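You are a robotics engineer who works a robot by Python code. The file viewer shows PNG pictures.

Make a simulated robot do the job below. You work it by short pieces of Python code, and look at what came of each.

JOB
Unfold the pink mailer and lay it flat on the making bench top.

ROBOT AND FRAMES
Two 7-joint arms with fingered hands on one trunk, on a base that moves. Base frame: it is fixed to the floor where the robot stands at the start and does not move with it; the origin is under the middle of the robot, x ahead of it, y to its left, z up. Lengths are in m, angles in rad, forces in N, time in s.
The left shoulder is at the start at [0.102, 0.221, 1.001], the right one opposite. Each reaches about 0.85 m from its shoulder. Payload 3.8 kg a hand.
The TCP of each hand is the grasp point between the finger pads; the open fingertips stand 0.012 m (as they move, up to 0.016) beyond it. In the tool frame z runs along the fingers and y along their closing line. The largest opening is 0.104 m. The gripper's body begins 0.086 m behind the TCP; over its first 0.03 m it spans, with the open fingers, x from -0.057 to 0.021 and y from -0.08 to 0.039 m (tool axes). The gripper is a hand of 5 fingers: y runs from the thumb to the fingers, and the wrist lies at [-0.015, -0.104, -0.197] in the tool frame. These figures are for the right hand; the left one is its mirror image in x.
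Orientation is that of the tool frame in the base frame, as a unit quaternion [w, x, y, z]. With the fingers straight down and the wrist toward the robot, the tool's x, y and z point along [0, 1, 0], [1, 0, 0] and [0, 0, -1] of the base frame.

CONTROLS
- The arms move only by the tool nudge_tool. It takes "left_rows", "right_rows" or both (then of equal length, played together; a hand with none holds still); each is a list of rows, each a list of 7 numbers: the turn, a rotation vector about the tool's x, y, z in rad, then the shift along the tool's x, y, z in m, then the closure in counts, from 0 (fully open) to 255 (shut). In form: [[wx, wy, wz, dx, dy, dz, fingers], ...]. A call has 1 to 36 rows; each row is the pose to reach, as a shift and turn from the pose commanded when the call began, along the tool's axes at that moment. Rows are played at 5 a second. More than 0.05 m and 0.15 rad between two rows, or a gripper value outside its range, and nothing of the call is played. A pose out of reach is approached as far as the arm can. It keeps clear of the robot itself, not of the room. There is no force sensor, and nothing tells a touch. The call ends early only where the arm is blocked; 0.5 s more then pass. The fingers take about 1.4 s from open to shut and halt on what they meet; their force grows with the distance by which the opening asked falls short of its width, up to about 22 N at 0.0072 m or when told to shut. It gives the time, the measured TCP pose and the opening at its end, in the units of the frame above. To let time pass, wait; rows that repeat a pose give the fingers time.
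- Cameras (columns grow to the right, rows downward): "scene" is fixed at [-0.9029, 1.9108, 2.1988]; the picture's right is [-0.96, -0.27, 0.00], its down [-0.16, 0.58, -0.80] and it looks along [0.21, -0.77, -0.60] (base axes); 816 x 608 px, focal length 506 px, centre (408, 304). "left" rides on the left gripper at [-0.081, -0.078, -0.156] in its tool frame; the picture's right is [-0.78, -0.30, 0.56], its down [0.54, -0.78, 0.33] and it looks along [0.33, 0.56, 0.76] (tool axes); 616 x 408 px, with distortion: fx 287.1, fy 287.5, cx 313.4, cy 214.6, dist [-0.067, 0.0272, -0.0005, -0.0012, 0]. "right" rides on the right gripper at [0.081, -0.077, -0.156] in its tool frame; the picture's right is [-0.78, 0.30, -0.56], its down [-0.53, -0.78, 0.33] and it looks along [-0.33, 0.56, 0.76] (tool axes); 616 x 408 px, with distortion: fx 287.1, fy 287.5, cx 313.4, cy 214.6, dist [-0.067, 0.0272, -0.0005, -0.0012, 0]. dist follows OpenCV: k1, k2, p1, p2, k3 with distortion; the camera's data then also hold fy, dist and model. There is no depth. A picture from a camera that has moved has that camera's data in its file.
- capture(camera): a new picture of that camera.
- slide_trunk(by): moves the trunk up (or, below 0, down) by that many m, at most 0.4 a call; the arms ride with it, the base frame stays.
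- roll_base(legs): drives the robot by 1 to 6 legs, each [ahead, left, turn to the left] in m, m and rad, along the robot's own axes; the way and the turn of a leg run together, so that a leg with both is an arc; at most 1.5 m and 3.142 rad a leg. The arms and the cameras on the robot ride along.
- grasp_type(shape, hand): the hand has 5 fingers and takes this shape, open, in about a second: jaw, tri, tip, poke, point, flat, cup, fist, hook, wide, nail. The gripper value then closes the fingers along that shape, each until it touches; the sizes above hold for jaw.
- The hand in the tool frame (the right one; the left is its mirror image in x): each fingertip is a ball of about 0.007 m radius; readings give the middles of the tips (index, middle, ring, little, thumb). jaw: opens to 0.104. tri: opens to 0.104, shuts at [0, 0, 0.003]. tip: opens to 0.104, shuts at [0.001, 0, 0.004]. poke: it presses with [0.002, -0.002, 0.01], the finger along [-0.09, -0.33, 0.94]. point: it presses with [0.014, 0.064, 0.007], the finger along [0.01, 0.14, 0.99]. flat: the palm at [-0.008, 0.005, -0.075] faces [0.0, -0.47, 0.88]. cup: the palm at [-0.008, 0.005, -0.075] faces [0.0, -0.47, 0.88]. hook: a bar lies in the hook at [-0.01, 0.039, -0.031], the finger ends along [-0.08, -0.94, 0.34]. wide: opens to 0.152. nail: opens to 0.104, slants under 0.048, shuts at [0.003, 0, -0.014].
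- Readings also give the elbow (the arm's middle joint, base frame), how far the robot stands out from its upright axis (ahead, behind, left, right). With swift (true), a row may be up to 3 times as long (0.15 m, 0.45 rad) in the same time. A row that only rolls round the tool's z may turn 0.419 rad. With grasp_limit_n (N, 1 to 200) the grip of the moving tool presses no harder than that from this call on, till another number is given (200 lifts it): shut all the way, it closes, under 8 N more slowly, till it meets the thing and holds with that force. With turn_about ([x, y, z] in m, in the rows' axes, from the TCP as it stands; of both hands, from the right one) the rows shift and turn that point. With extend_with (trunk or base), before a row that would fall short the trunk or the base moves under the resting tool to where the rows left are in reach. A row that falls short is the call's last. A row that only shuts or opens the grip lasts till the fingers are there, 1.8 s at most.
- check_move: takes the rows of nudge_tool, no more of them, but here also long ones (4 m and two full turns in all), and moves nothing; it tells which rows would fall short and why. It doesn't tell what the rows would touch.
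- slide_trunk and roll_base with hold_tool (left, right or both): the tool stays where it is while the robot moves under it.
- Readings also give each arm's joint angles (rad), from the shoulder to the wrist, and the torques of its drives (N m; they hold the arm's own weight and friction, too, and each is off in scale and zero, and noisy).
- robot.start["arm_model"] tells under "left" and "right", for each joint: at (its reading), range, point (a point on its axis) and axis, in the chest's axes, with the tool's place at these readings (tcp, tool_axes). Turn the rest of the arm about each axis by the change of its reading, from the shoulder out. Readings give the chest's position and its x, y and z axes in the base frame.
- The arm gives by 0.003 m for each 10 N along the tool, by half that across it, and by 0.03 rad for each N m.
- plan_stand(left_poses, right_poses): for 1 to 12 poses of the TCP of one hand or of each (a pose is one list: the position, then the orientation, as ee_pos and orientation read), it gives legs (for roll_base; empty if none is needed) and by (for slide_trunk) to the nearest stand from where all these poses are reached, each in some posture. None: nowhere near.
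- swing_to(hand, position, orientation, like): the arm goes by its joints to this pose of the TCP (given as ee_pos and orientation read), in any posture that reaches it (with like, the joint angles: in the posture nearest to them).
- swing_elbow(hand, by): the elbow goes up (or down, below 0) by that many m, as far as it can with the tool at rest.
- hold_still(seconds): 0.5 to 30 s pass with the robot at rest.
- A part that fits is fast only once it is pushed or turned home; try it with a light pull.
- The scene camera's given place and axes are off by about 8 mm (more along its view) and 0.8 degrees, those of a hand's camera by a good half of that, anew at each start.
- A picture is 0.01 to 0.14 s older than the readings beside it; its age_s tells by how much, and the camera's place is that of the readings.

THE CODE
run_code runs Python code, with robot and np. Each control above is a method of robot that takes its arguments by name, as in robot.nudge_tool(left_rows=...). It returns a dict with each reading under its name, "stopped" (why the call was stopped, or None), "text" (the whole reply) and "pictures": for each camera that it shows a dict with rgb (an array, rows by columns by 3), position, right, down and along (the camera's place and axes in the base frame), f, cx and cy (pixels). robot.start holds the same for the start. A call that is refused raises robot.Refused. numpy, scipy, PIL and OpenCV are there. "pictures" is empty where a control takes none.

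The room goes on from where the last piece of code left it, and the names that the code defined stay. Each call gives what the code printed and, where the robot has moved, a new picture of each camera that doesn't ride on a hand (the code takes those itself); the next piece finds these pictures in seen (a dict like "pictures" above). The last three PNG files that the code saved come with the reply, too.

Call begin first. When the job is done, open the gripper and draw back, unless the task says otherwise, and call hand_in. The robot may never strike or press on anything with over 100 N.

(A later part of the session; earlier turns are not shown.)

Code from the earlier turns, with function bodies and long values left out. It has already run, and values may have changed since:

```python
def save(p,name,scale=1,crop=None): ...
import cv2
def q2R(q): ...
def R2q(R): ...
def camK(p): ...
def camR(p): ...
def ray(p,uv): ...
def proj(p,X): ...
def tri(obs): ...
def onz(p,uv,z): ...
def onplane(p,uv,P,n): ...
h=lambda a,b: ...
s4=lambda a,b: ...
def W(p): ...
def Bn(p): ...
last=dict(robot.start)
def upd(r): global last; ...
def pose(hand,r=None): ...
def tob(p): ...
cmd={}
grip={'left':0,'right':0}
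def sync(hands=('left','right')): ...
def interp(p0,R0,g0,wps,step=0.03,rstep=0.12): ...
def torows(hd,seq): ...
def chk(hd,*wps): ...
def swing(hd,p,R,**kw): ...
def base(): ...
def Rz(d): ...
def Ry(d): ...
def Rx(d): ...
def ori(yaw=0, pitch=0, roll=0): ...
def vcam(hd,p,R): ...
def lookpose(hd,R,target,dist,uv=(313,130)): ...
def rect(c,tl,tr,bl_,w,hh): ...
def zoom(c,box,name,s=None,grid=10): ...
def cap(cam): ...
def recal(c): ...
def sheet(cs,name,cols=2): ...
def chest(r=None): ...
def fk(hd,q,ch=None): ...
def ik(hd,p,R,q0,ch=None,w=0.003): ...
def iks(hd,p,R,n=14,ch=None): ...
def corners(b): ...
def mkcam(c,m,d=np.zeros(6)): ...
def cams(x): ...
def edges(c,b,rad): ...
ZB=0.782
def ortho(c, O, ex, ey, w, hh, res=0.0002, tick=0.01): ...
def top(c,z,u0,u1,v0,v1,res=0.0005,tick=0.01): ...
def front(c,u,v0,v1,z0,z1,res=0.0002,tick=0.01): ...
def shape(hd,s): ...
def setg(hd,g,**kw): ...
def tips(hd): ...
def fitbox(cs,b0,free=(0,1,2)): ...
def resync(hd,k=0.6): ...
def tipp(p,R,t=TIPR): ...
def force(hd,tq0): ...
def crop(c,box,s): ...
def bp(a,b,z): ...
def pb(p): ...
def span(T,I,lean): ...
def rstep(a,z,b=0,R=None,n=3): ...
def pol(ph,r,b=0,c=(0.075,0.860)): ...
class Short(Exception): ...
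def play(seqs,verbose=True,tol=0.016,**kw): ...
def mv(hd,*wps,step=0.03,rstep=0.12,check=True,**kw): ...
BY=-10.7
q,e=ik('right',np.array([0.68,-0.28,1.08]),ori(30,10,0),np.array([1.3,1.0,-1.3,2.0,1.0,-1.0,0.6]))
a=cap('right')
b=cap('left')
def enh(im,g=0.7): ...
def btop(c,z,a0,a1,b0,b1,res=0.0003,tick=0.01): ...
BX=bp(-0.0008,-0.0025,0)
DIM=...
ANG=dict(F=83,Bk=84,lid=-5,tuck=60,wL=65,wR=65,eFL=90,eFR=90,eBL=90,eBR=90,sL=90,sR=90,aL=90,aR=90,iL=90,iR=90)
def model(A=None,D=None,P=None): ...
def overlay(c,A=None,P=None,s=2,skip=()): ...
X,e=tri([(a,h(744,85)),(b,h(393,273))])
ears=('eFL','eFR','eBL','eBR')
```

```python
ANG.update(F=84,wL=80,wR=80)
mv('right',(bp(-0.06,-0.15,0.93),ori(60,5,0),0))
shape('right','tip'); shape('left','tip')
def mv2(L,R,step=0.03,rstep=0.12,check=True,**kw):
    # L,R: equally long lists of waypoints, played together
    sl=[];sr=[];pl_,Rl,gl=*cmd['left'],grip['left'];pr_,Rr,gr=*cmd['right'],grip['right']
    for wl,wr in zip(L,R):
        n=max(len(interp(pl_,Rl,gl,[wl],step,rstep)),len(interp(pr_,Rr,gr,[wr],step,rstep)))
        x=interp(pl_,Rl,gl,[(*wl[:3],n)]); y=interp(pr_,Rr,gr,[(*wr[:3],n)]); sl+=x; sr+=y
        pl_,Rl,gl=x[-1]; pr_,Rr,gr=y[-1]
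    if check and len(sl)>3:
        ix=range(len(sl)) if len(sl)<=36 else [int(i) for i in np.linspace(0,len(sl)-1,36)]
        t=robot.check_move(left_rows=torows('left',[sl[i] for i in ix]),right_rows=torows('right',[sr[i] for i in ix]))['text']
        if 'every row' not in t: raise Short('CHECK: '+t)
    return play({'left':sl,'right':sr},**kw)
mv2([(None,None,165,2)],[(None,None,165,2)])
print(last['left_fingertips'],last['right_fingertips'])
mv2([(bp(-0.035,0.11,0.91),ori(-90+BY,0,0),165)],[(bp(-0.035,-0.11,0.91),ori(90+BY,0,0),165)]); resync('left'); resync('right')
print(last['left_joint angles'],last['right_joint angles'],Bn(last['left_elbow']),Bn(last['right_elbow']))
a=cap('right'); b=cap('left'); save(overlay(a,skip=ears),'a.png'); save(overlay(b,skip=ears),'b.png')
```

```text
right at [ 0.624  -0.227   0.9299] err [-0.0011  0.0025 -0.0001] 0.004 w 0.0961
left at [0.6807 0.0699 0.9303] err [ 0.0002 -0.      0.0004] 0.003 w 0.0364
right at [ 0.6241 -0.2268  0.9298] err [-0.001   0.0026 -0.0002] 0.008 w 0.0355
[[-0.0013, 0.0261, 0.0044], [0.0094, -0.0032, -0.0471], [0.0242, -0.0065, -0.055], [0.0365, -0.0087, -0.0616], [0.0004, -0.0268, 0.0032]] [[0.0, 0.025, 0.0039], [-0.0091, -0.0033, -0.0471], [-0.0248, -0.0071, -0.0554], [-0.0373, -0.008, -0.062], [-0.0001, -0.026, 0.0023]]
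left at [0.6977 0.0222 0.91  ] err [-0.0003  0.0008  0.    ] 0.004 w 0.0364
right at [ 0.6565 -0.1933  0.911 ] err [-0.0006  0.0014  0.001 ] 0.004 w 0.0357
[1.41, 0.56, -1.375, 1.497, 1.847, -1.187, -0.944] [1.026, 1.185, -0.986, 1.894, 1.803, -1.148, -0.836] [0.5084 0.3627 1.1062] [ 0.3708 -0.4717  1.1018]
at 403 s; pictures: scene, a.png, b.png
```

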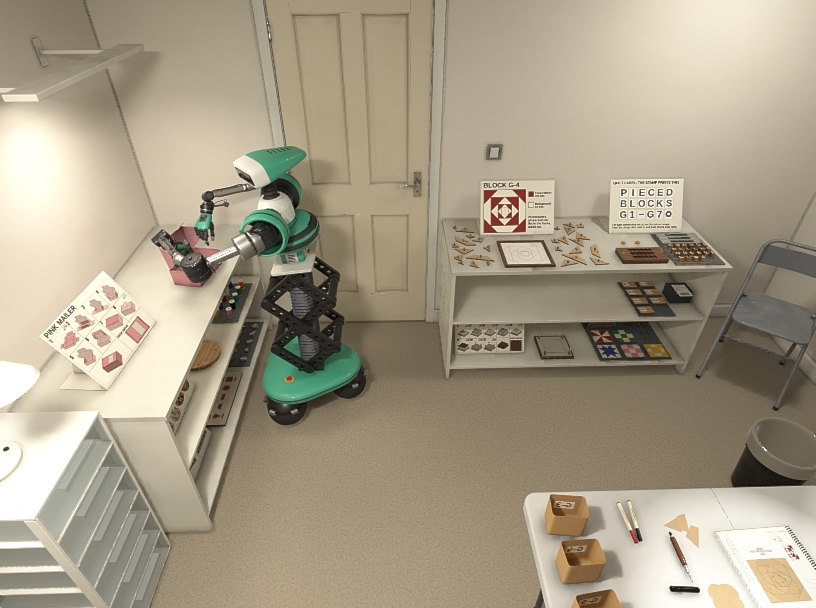

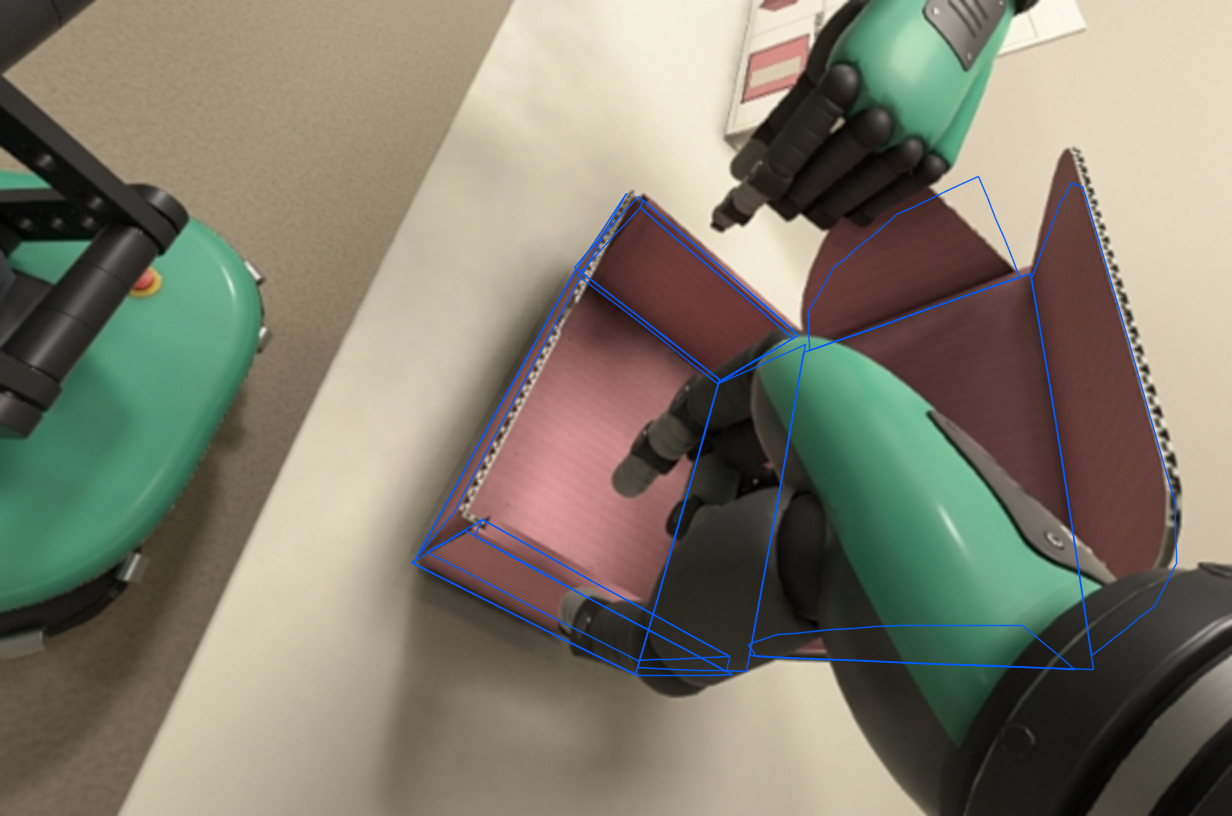

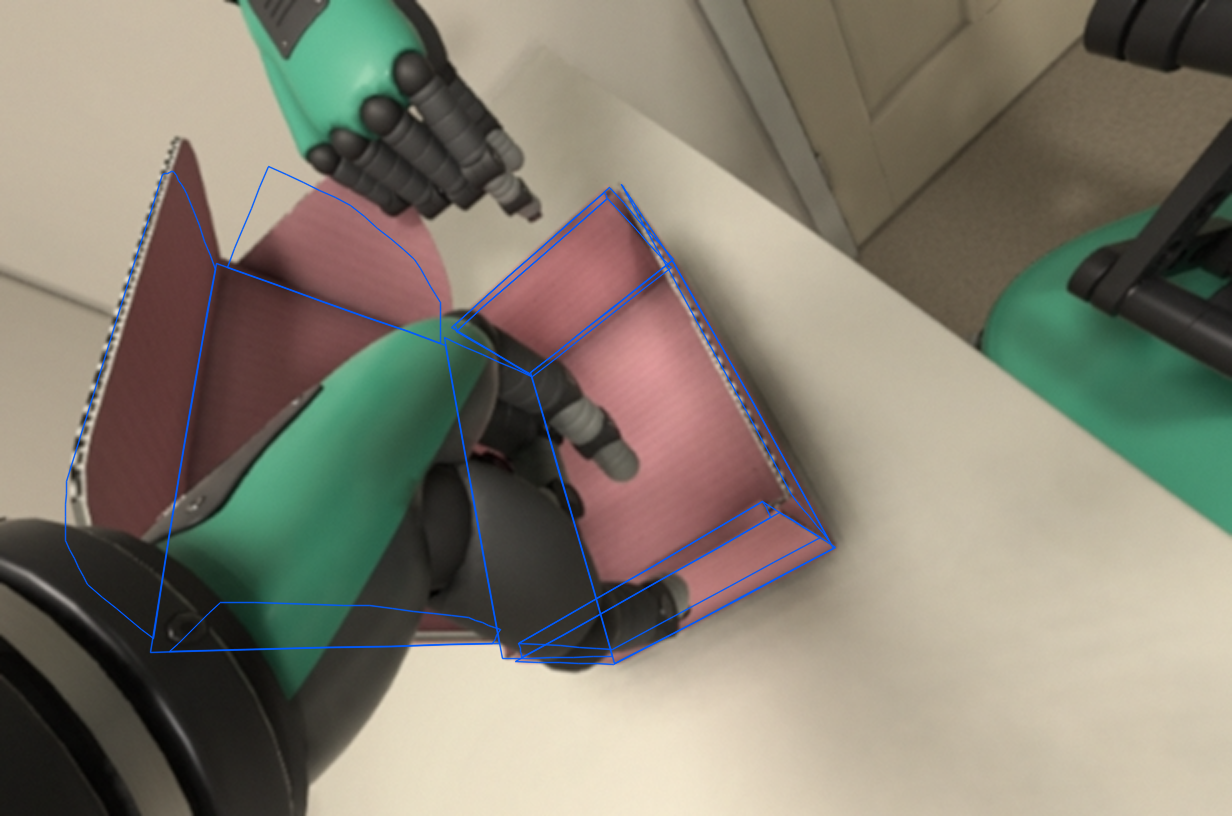

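```python
RLs=lambda p=0: ori(-90+BY,p,0); RRs=lambda p=0: ori(90+BY,p,0)
mv2([(bp(-0.035,0.1095,0.848),RLs(),165)],[(bp(-0.035,-0.1095,0.848),RRs(),165)],step=0.012); resync('left',0.4); resync('right',0.4)
t0=np.array(last['left_joint torques']); tr0=np.array(last['right_joint torques'])
mv2([(None,None,255,3)],[(None,None,255,3)],grasp_limit_n=10)
print([pb(t) for t in tips('left')[[0,4]]],[pb(t) for t in tips('right')[[0,4]]],force('left',t0),force('right',tr0))
a=cap('right'); b=cap('left'); sheet([a,b],'a.png')
```

```text
left at [0.6993 0.0222 0.8484] err [0.0015 0.0013 0.0004] 0.005 w 0.0364
right at [ 0.6572 -0.1937  0.8489] err [0.     0.0006 0.0009] 0.005 w 0.0357
left at [0.6992 0.0223 0.8483] err [0.0007 0.0009 0.0001] 0.003 w 0.0058
right at [ 0.6568 -0.1934  0.8484] err [-0.0004  0.0006  0.    ] 0.002 w 0.0078
[array([-0.0351,  0.1027,  0.8441]), array([-0.034 ,  0.1216,  0.8461])] [array([-0.0366, -0.101 ,  0.8444]), array([-0.0354, -0.1186,  0.8464])] [-0.6  1.5 -0.3] [ 0.  -0.8 -0.3]
at 407 s; pictures: scene, a.png
```

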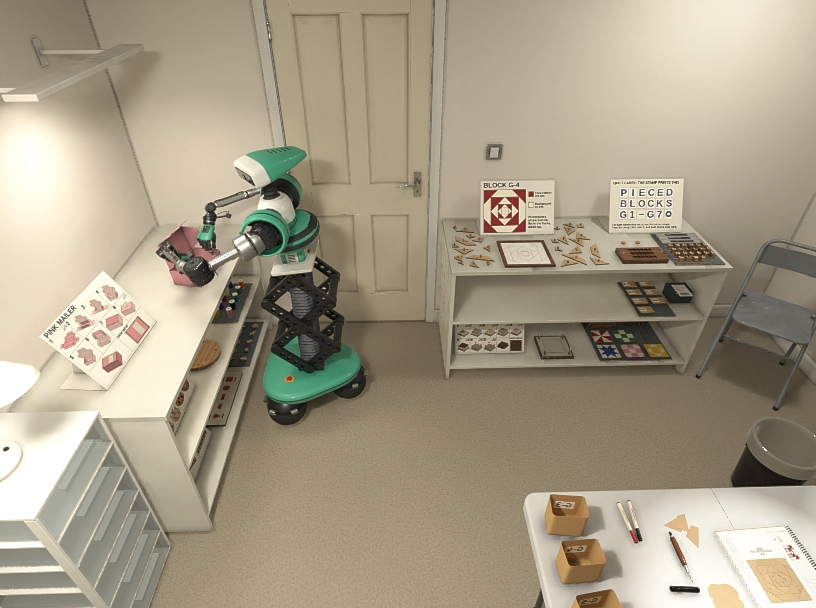

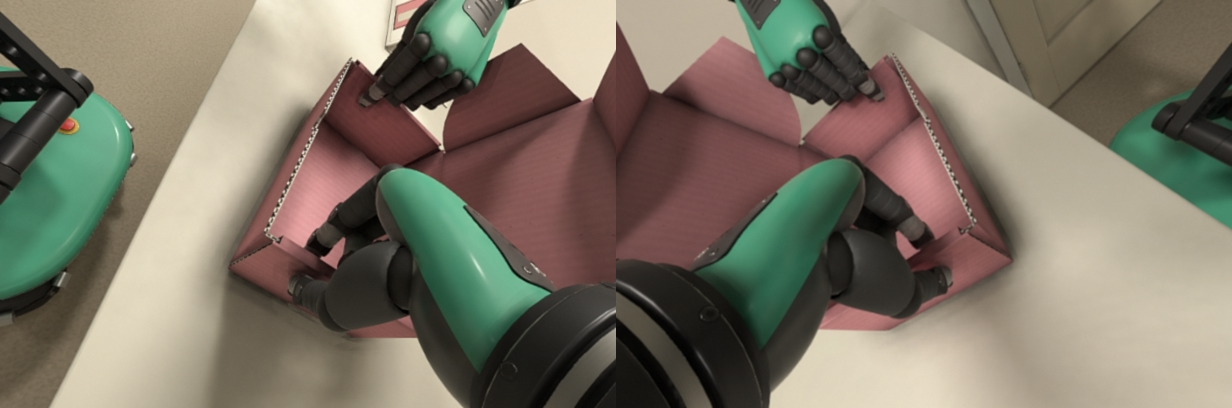

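```python
def rigid(hd,X1,Y1,n):
    p,R=cmd[hd]; pl0=pb(p); out=[]
    for t in np.linspace(0,1,n+1)[1:]:
        X=BX+(np.array(X1)-BX)*t; Y=BY+(Y1-BY)*t
        out.append((X+Rz(Y)@pl0,Rz(Y-BY)@R,grip[hd],1))
    return out
X1=np.array([0.727,-0.075,0.])
mv2(rigid('left',X1,0,10),rigid('right',X1,0,10))
BX=X1.copy(); BY=0.; ea=np.array([1.,0,0]); eb=np.array([0,1.,0])
print([pb(t) for t in tips('left')[[0,4]]],[pb(t) for t in tips('right')[[0,4]]],force('left',t0),force('right',tr0))
a=cap('right'); b=cap('left'); save(overlay(a,skip=ears+('wL','wR')),'a.png'); save(overlay(b,skip=ears+('wL','wR')),'b.png')
```

```text
left at [0.6927 0.0364 0.8483] err [0.0002 0.0013 0.0001] 0.003 w 0.0056
right at [ 0.692  -0.1827  0.8469] err [ 0.0001  0.0015 -0.0015] 0.007 w 0.0078
[array([-0.0357,  0.1024,  0.8446]), array([-0.0343,  0.1218,  0.8461])] [array([-0.0354, -0.0988,  0.8429]), array([-0.0349, -0.1176,  0.8448])] [-0.5  0.1 -0.1] [-1.7 -1.7 -1.4]
at 409 s; pictures: scene, a.png, b.png
```

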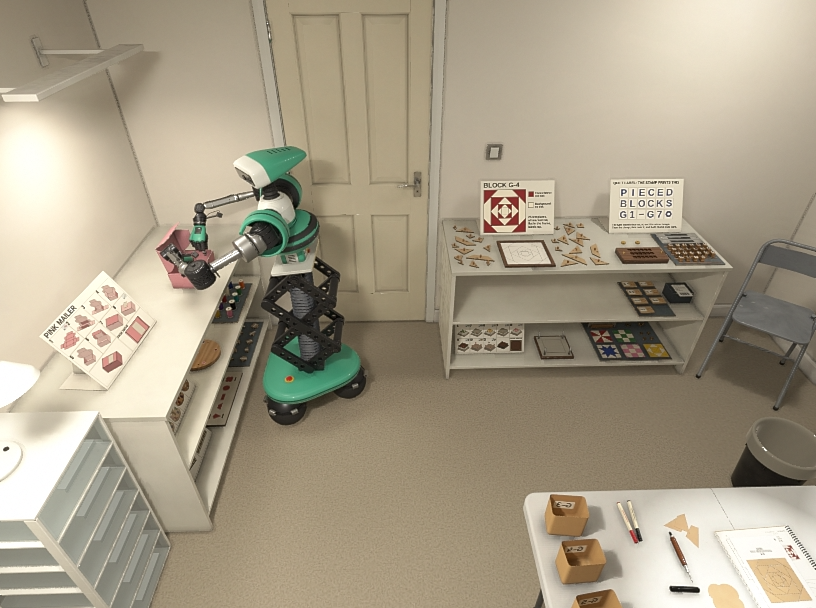

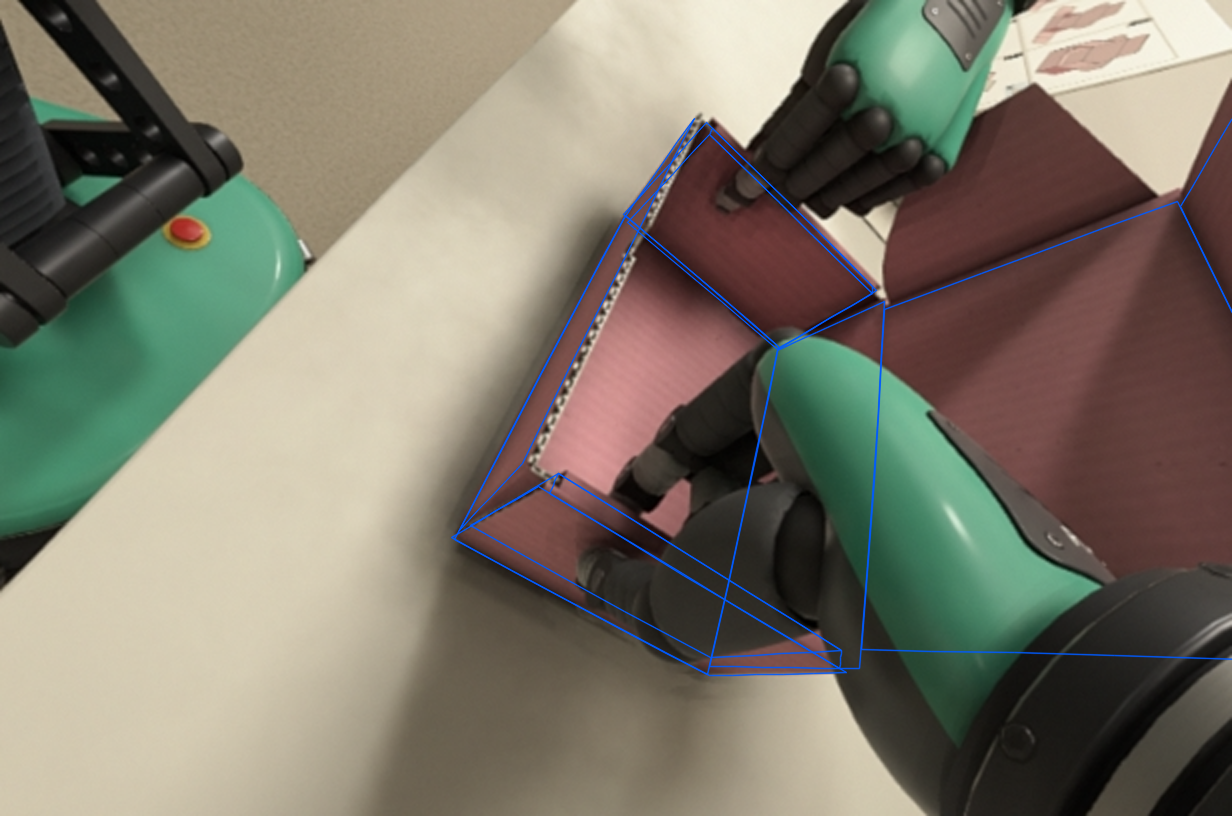

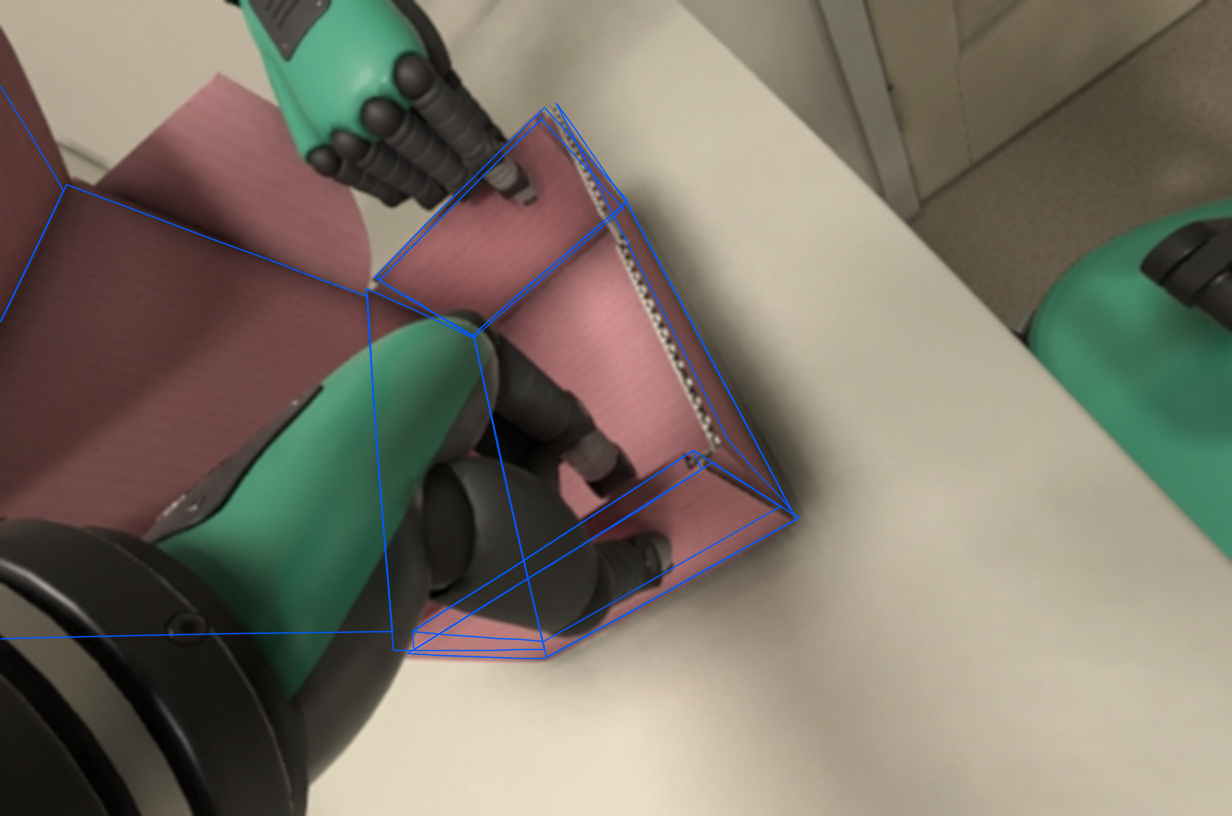

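```python
pR0,RR0=cmd['right']; pL0,RL0=cmd['left']
t0=np.array(last['left_joint torques']); tr0=np.array(last['right_joint torques'])
ims=[]
cT=np.array([0,-0.003,0.003])
def twist(th,db,dz=0,n=4):
    R=RRs(th); p=pR0+RR0@cT-R@cT+np.array([0,-db,dz])
    mv('right',(p,R,255,n),verbose=False)
    print(th,db,dz,[pb(t) for t in tips('right')[[0,4]]],last['right_width'],force('right',tr0),force('left',t0),pb(pose('left')[0]))
    ims.extend([cap('left'),cap('right')])
for th,db in ((0,0.003),(10,0.004),(20,0.005),(30,0.006)): twist(th,db)
sheet([crop(c,(170,30,370,190),3) for c in ims[0::2]],'a.png'); sheet([crop(c,(190,180,430,360),2.5) for c in ims[1::2]],'b.png')
```

```text
0 0.003 0 [array([-0.0359, -0.1033,  0.8447]), array([-0.0356, -0.1228,  0.8475])] 0.0077 [0.5 3.7 0.2] [-0.5 -1.7  0.7] [-0.035   0.1096  0.8479]
10 0.004 0 [array([-0.0368, -0.102 ,  0.8467]), array([-0.0352, -0.1216,  0.8458])] 0.0073 [ 2.2  4.5 -2. ] [ 0.5 -3.1  0.5] [-0.035   0.1096  0.848 ]
20 0.005 0 [array([-0.034 , -0.1014,  0.8486]), array([-0.033 , -0.1205,  0.8445])] 0.0071 [ 5.6  6.3 -4.1] [ 0.4 -2.5  0.7] [-0.0348  0.1097  0.8482]
30 0.006 0 [array([-0.0343, -0.1021,  0.8491]), array([-0.0347, -0.1222,  0.8417])] 0.0093 [ 5.1  7.3 -4.6] [-0.6 -2.9  3.1] [-0.0339  0.1095  0.8484]
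at 414 s; pictures: scene, a.png, b.png
```

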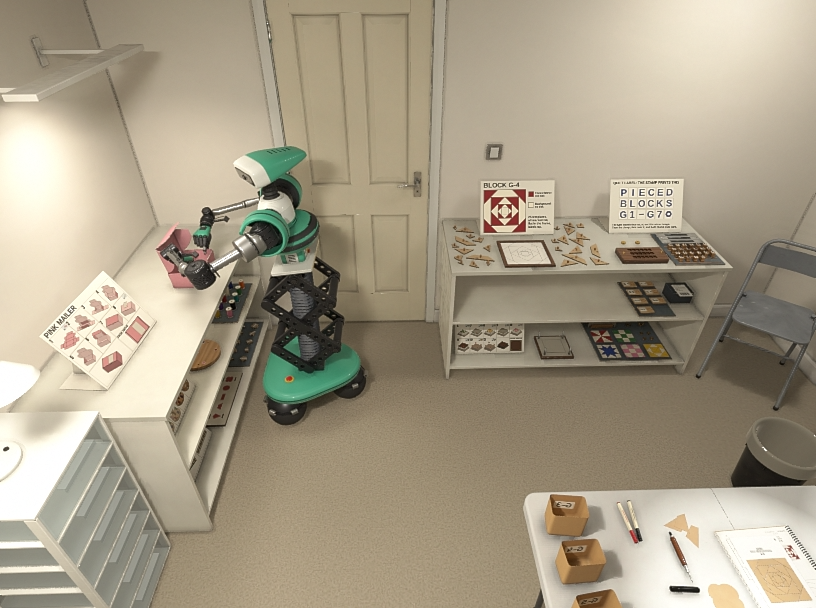

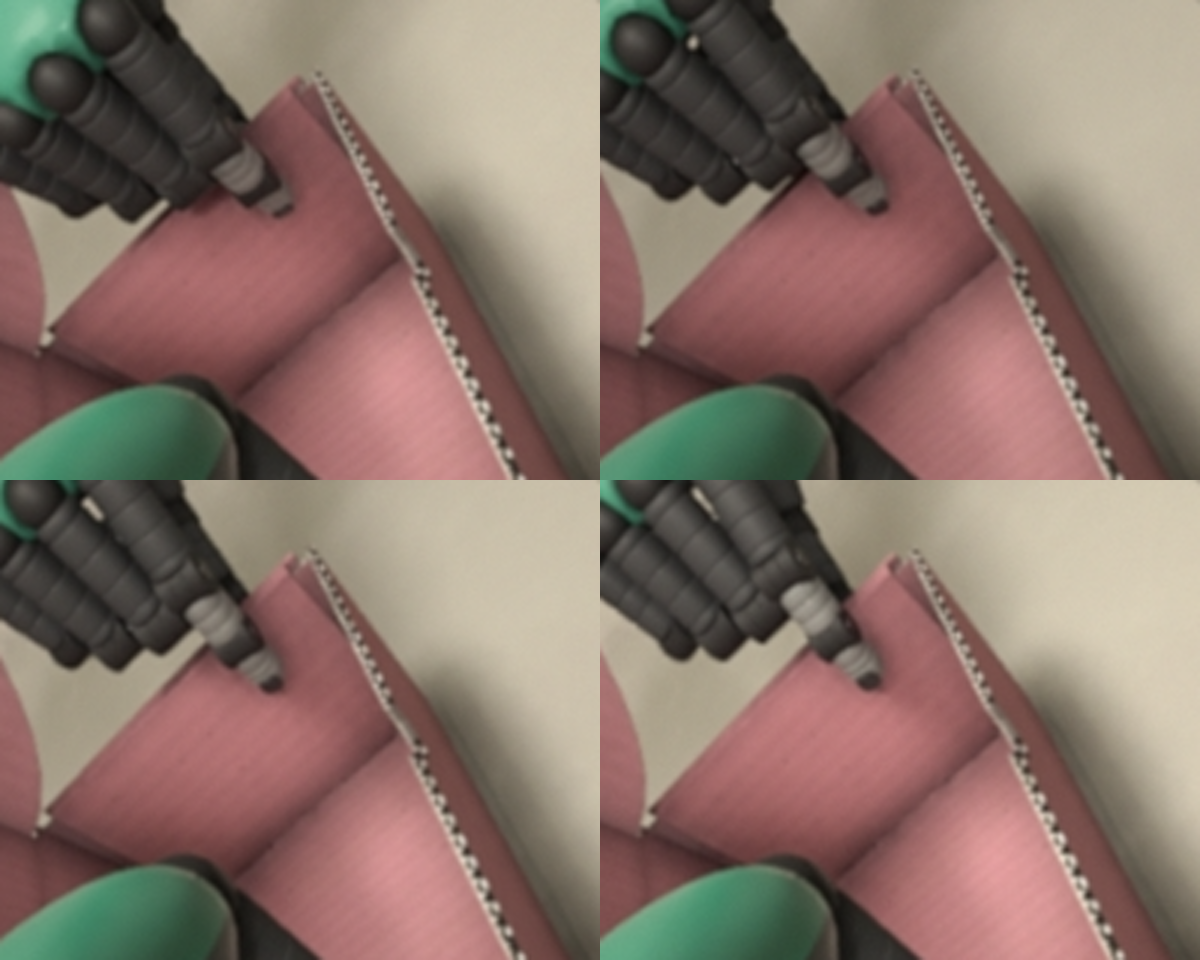

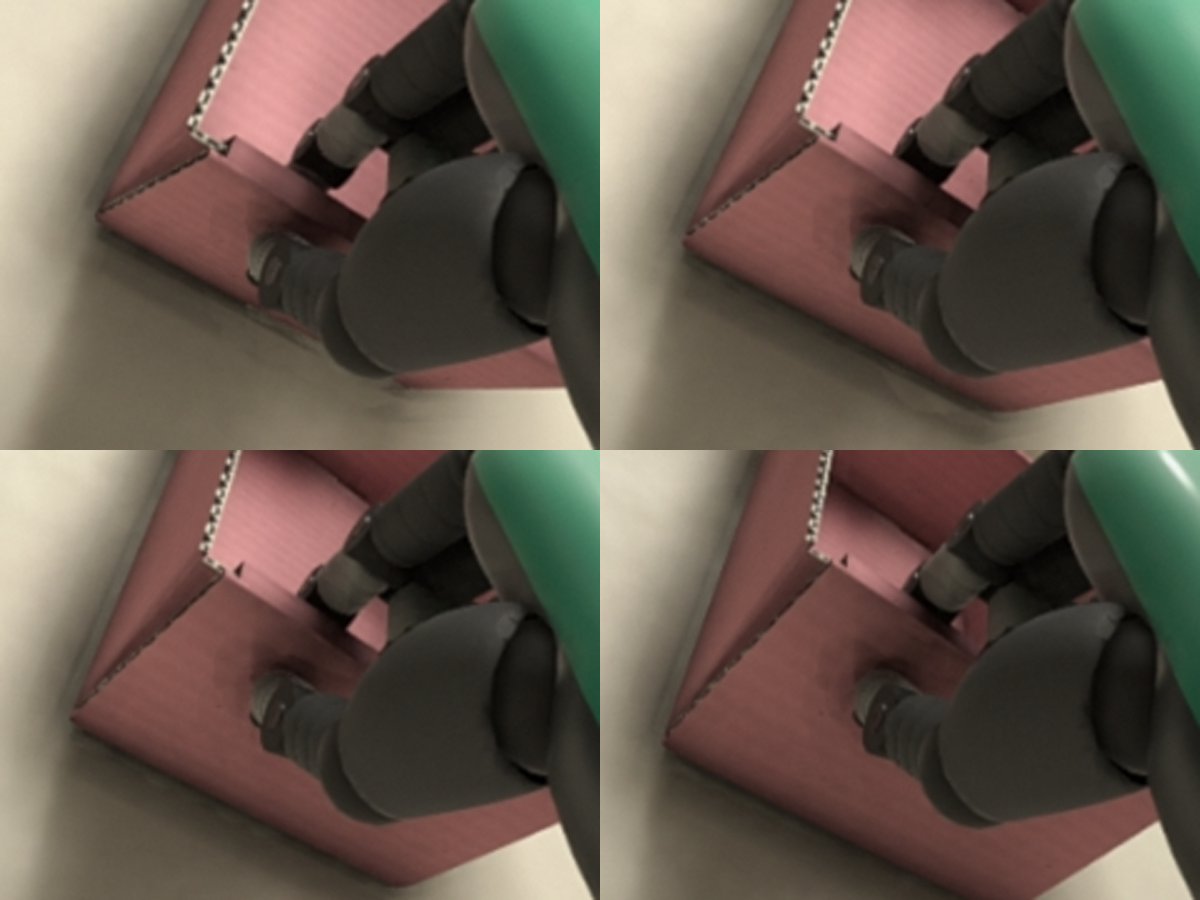

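```python
ims=[]
for th,db in ((30,0.009),(30,0.012),(30,0.015),(30,0.018)):
    twist(th,db,n=3)
    if abs(force('left',t0)[1])>12: break
sheet([crop(c,(170,30,370,190),3) for c in ims[0::2]],'a.png'); sheet(ims[1::2],'b.png')
```

```text
30 0.009 0 [array([-0.0348, -0.1033,  0.8492]), array([-0.0344, -0.1231,  0.8421])] 0.0099 [ 6.7 10.8 -4.9] [-0.6 -4.7  2.7] [-0.034   0.109   0.8486]
30 0.012 0 [array([-0.0347, -0.1064,  0.8486]), array([-0.0343, -0.1262,  0.8415])] 0.0099 [ 5.2 12.  -4.8] [-0.8 -6.4  3.5] [-0.035   0.1071  0.8507]
30 0.015 0 [array([-0.0363, -0.1065,  0.85  ]), array([-0.0357, -0.1271,  0.8428])] 0.0092 [ 6.8 14.9 -4.9] [-0.8 -8.3  2.9] [-0.0353  0.1073  0.8486]
30 0.018 0 [array([-0.0351, -0.1079,  0.8504]), array([-0.035 , -0.1281,  0.8423])] 0.0092 [ 6.8 17.1 -5.7] [ -0.2 -11.1   2.7] [-0.0355  0.1052  0.8501]
at 417 s; pictures: scene, a.png, b.png
```

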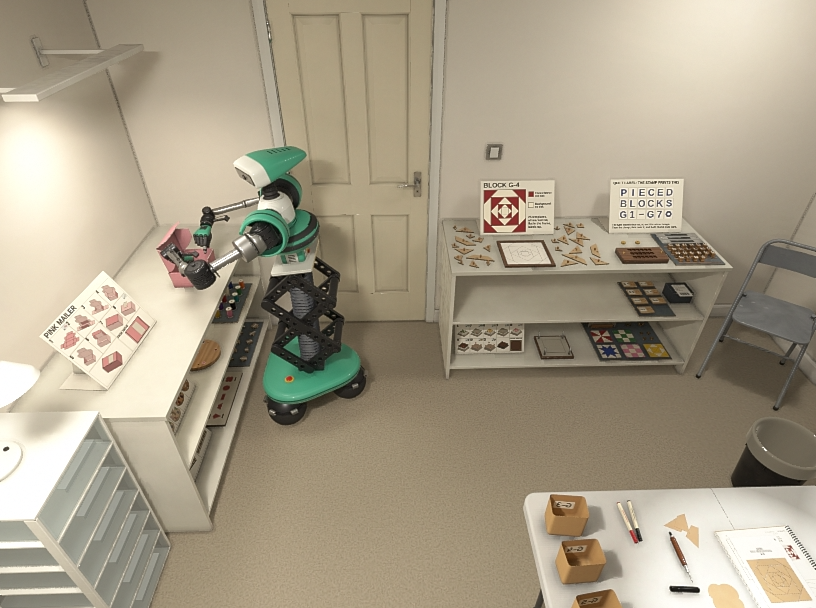

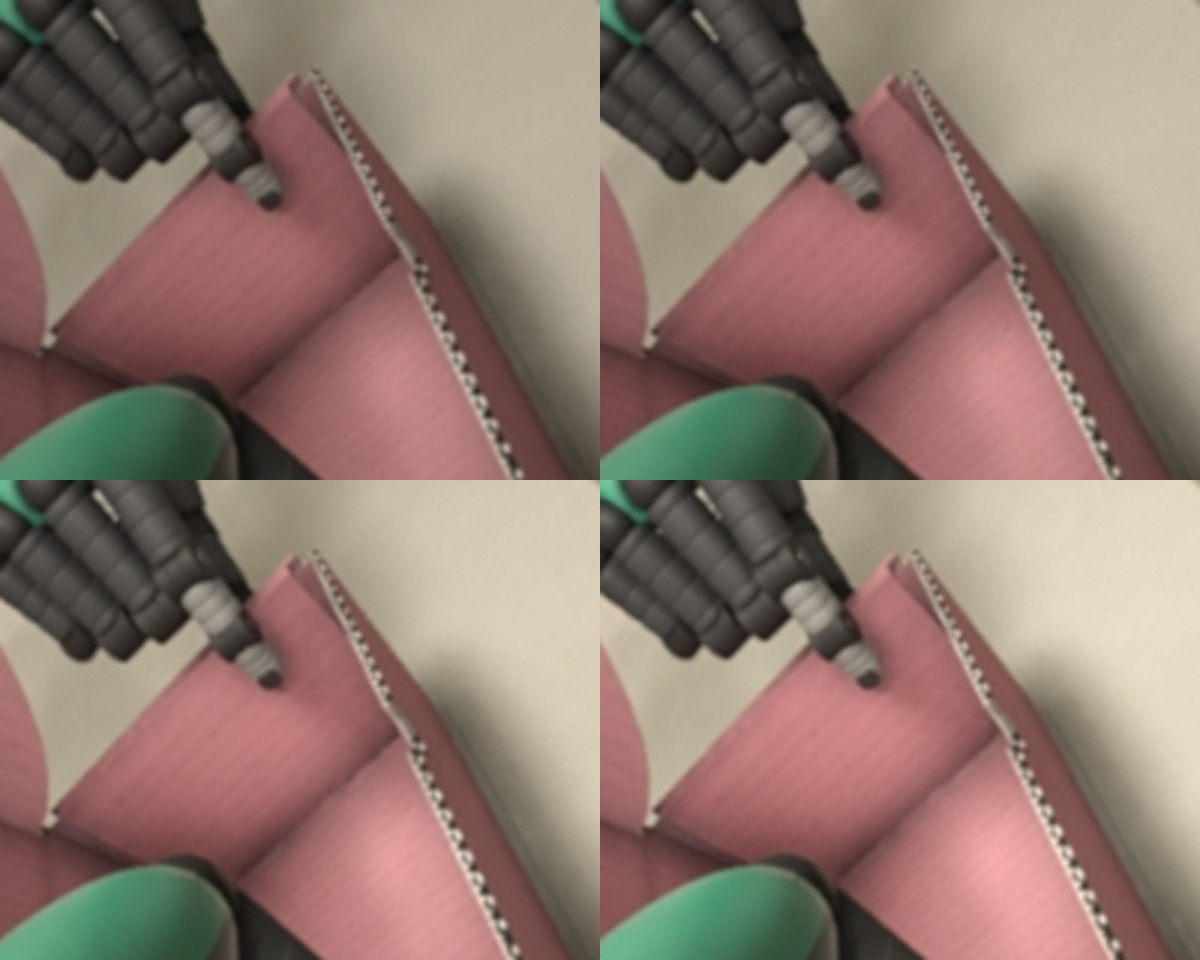

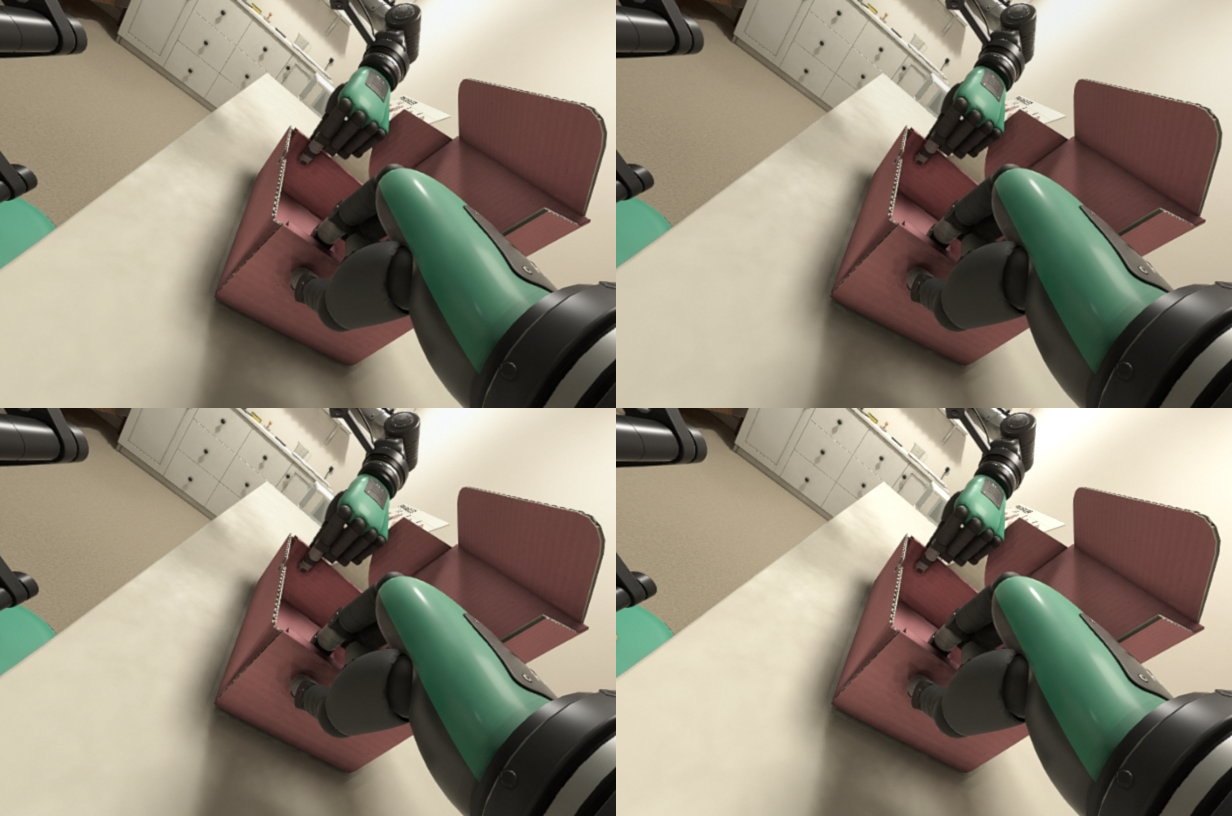

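```python
old=ims[-2:]
ims=[]
twist(30,0.008,n=4); twist(15,0.003,n=4); twist(0,0.001,n=4); twist(-15,0.001,n=4)
def bfront(c,a_,b0,b1,z0,z1,res=0.0001,tick=0.005):
    cc=dict(c); Rb=Rz(-BY); cc['position']=pb(c['position'])
    for k in ('right','down','along'): cc[k]=Rb@c[k]
    return front(cc,a_,b0,b1,z0,z1,res,tick)
sheet([enh(bfront(c,-0.066,-0.13,-0.09,0.84,0.875)) for c in ims[1::2]]+[enh(bfront(c,-0.066,-0.13,-0.09,0.84,0.875)) for c in ims[0::2]],'a.png',4)
```

```text
30 0.008 0 [array([-0.0358, -0.1048,  0.8495]), array([-0.0347, -0.1242,  0.8415])] 0.0083 [ 5.4  8.4 -3.9] [-0.9 -4.5  2.3] [-0.035   0.1097  0.8498]
15 0.003 0 [array([-0.0349, -0.1015,  0.846 ]), array([-0.034 , -0.1224,  0.8432])] 0.0083 [ 4.2  5.9 -2.6] [-0.4 -2.1  1. ] [-0.0344  0.1097  0.8482]
0 0.001 0 [array([-0.0365, -0.1012,  0.8443]), array([-0.0347, -0.121 ,  0.8441])] 0.0091 [ 1.6  4.2 -1.5] [-0.2 -2.1  0.4] [-0.0344  0.1098  0.848 ]
-15 0.001 0 [array([-0.0343, -0.1012,  0.8442]), array([-0.0339, -0.1216,  0.8484])] 0.0071 [-2.3  1.7  1.2] [-0.2 -3.2  0. ] [-0.0345  0.1094  0.8481]
at 422 s; pictures: scene, a.png
```

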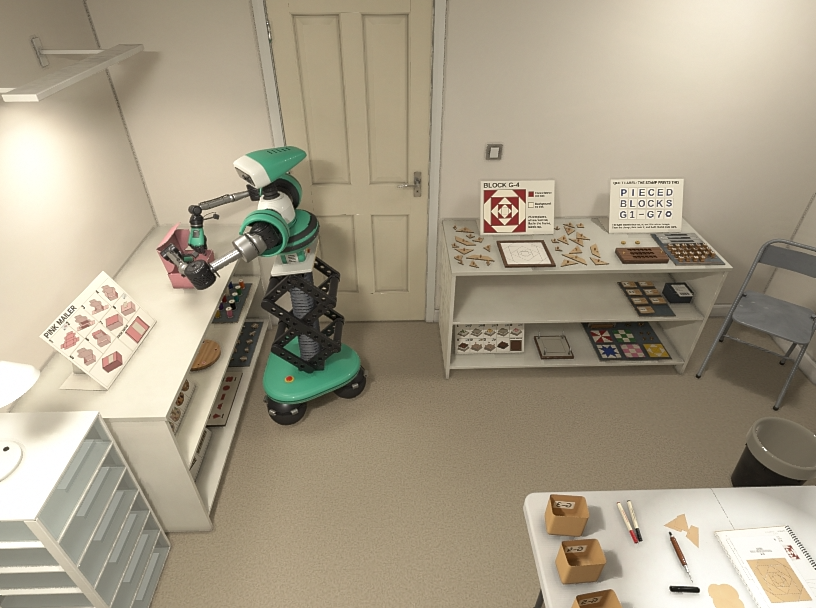

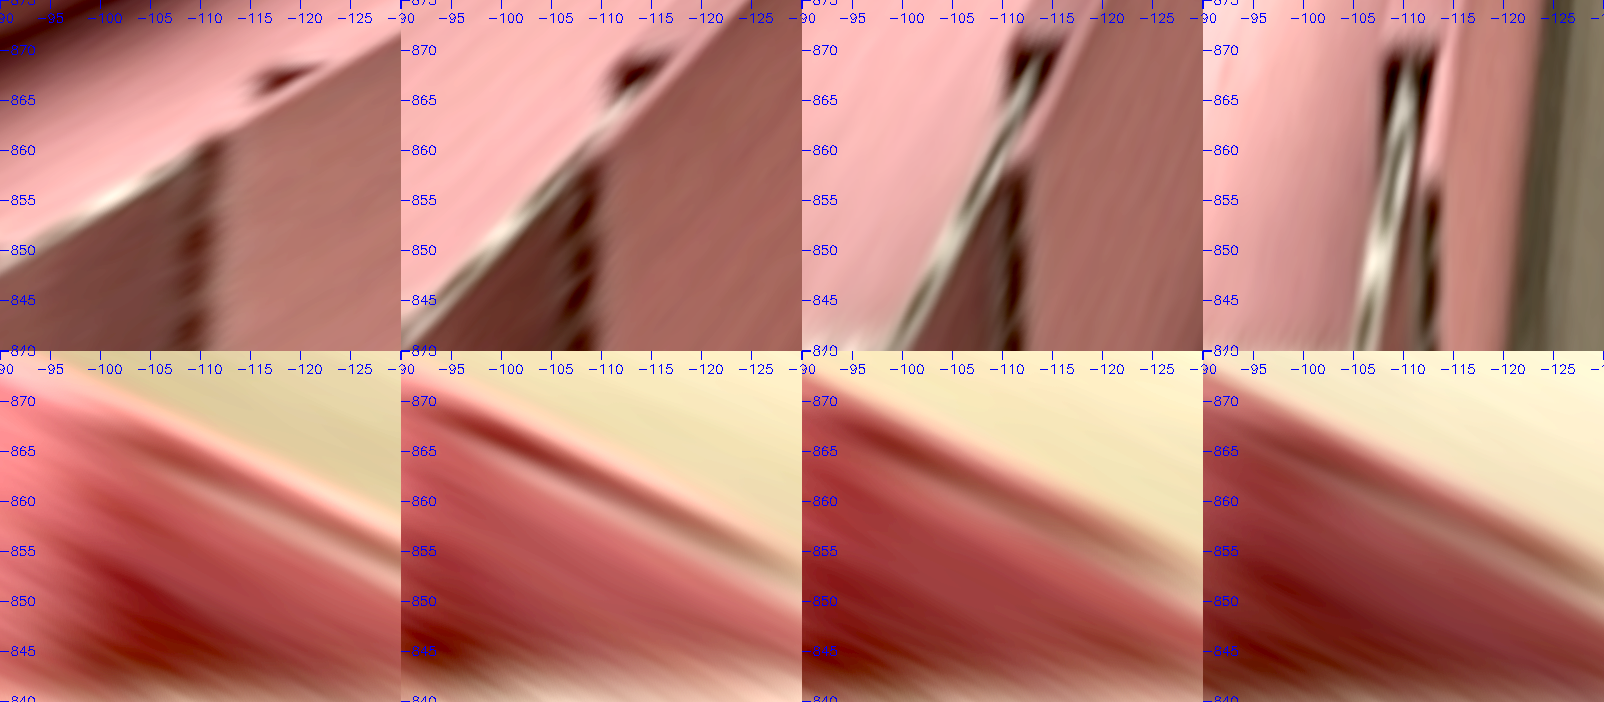

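```python
sheet([enh(crop(c,(180,45,320,175),6)) for c in (ims[0],ims[6])],'a.png')
sheet([enh(crop(c,(255,45,300,85),16)) for c in (ims[0],ims[6])]+[enh(crop(c,(175,125,220,165),16)) for c in (ims[0],ims[6])],'b.png')
```

```text
at 422 s; pictures: a.png, b.png
```

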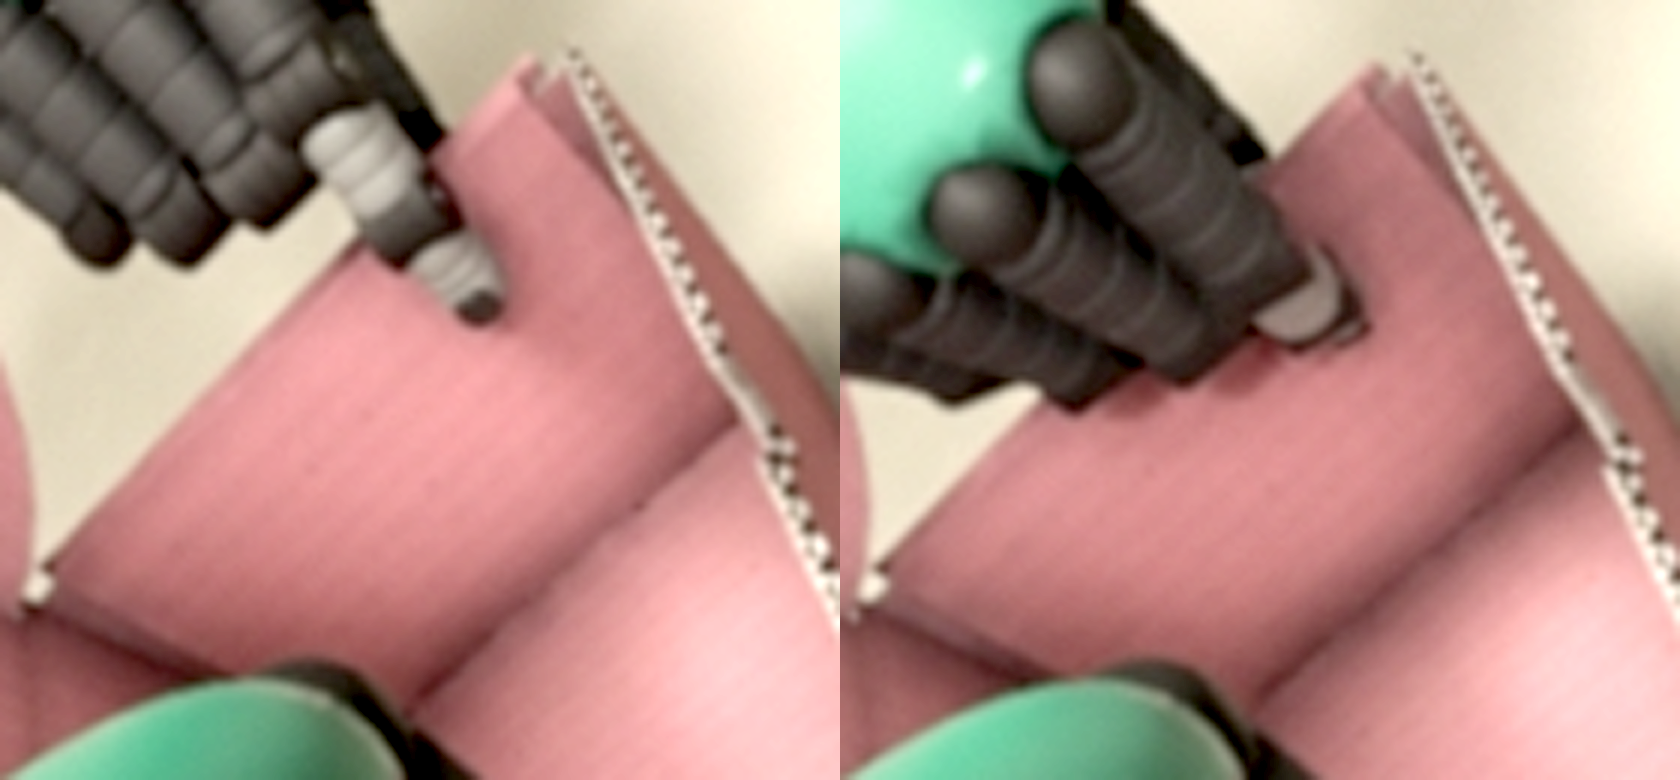

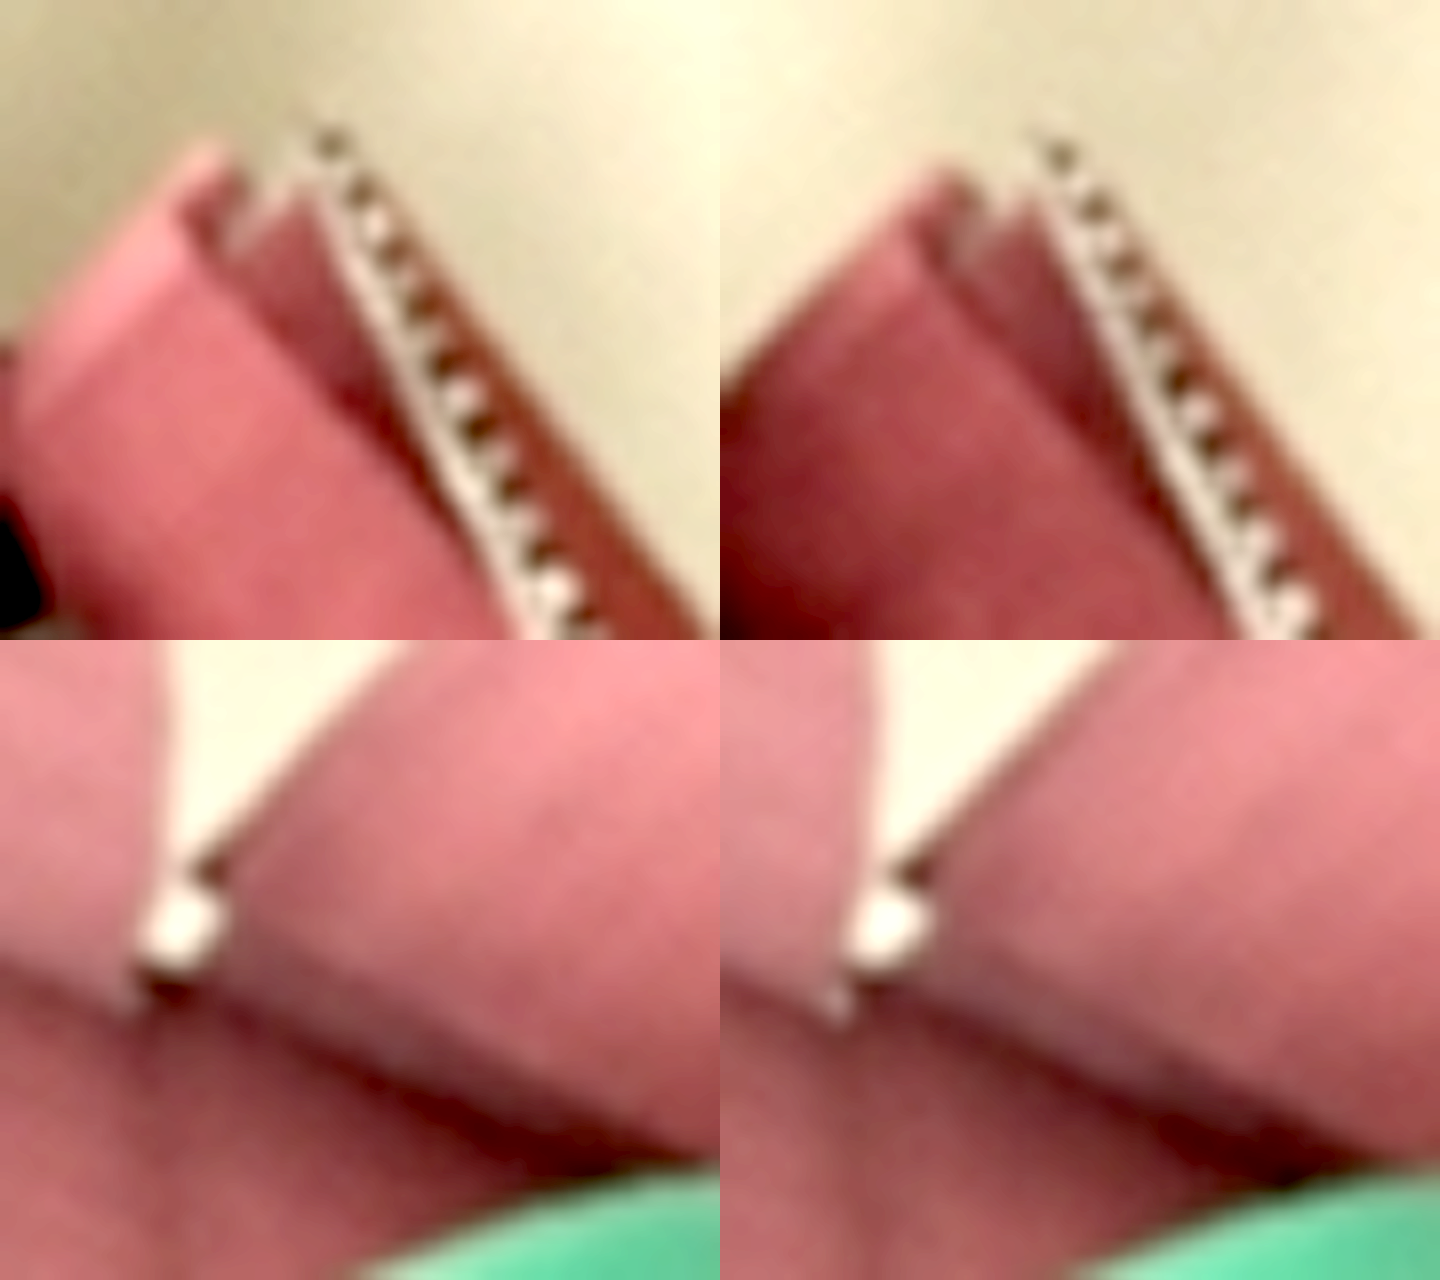

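```python
setg('right',185); resync('right',0.5)
R=RRs(-20); p=bp(-0.030,-0.1100,0.8575)-R@np.array([0,0,0.003])
mv('right',(p,R,185),step=0.005); resync('right',0.3); tr0=np.array(last['right_joint torques'])
print([pb(t) for t in tips('right')[[0,4]]])
ims=[cap('left'),cap('right')]
mv('right',(None,None,255,3),grasp_limit_n=20)
pR0,RR0=cmd['right']; cT=np.array([0,-0.004,0.003])
for th,db in ((-20,0.0),(-8,0.001),(4,0.002)): twist(th,db)
sheet([crop(c,(170,30,370,190),3) for c in ims[0::2]],'a.png'); sheet([crop(c,(190,180,430,360),2.5) for c in ims[1::2]],'b.png')
```

```text
right at [ 0.6978 -0.1842  0.8616] err [ 0.0008 -0.0002  0.0013] 0.003 w 0.0293
[array([-0.0295, -0.0909,  0.8507]), array([-0.0295, -0.1321,  0.8663])]
right at [ 0.6978 -0.1847  0.8612] err [ 0.0006 -0.0007  0.0005] 0.007 w 0.0083
-20 0.0 0 [array([-0.0309, -0.1009,  0.8527]), array([-0.0317, -0.1192,  0.8609])] 0.0083 [-1.7 -0.3  1.2] [-0.2 -0.7  0.4] [-0.0343  0.1097  0.8481]
-8 0.001 0 [array([-0.0309, -0.1012,  0.8561]), array([-0.029 , -0.1194,  0.8615])] 0.0084 [ 1.2  2.5 -0.6] [-0.7 -0.   1.4] [-0.0344  0.1095  0.8484]
4 0.002 0 [array([-0.0307, -0.1024,  0.858 ]), array([-0.0298, -0.1202,  0.8595])] 0.0076 [ 1.9  3.2 -1.7] [-0.8 -0.2  1.6] [-0.0344  0.1094  0.8486]
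at 430 s; pictures: scene, a.png, b.png
```

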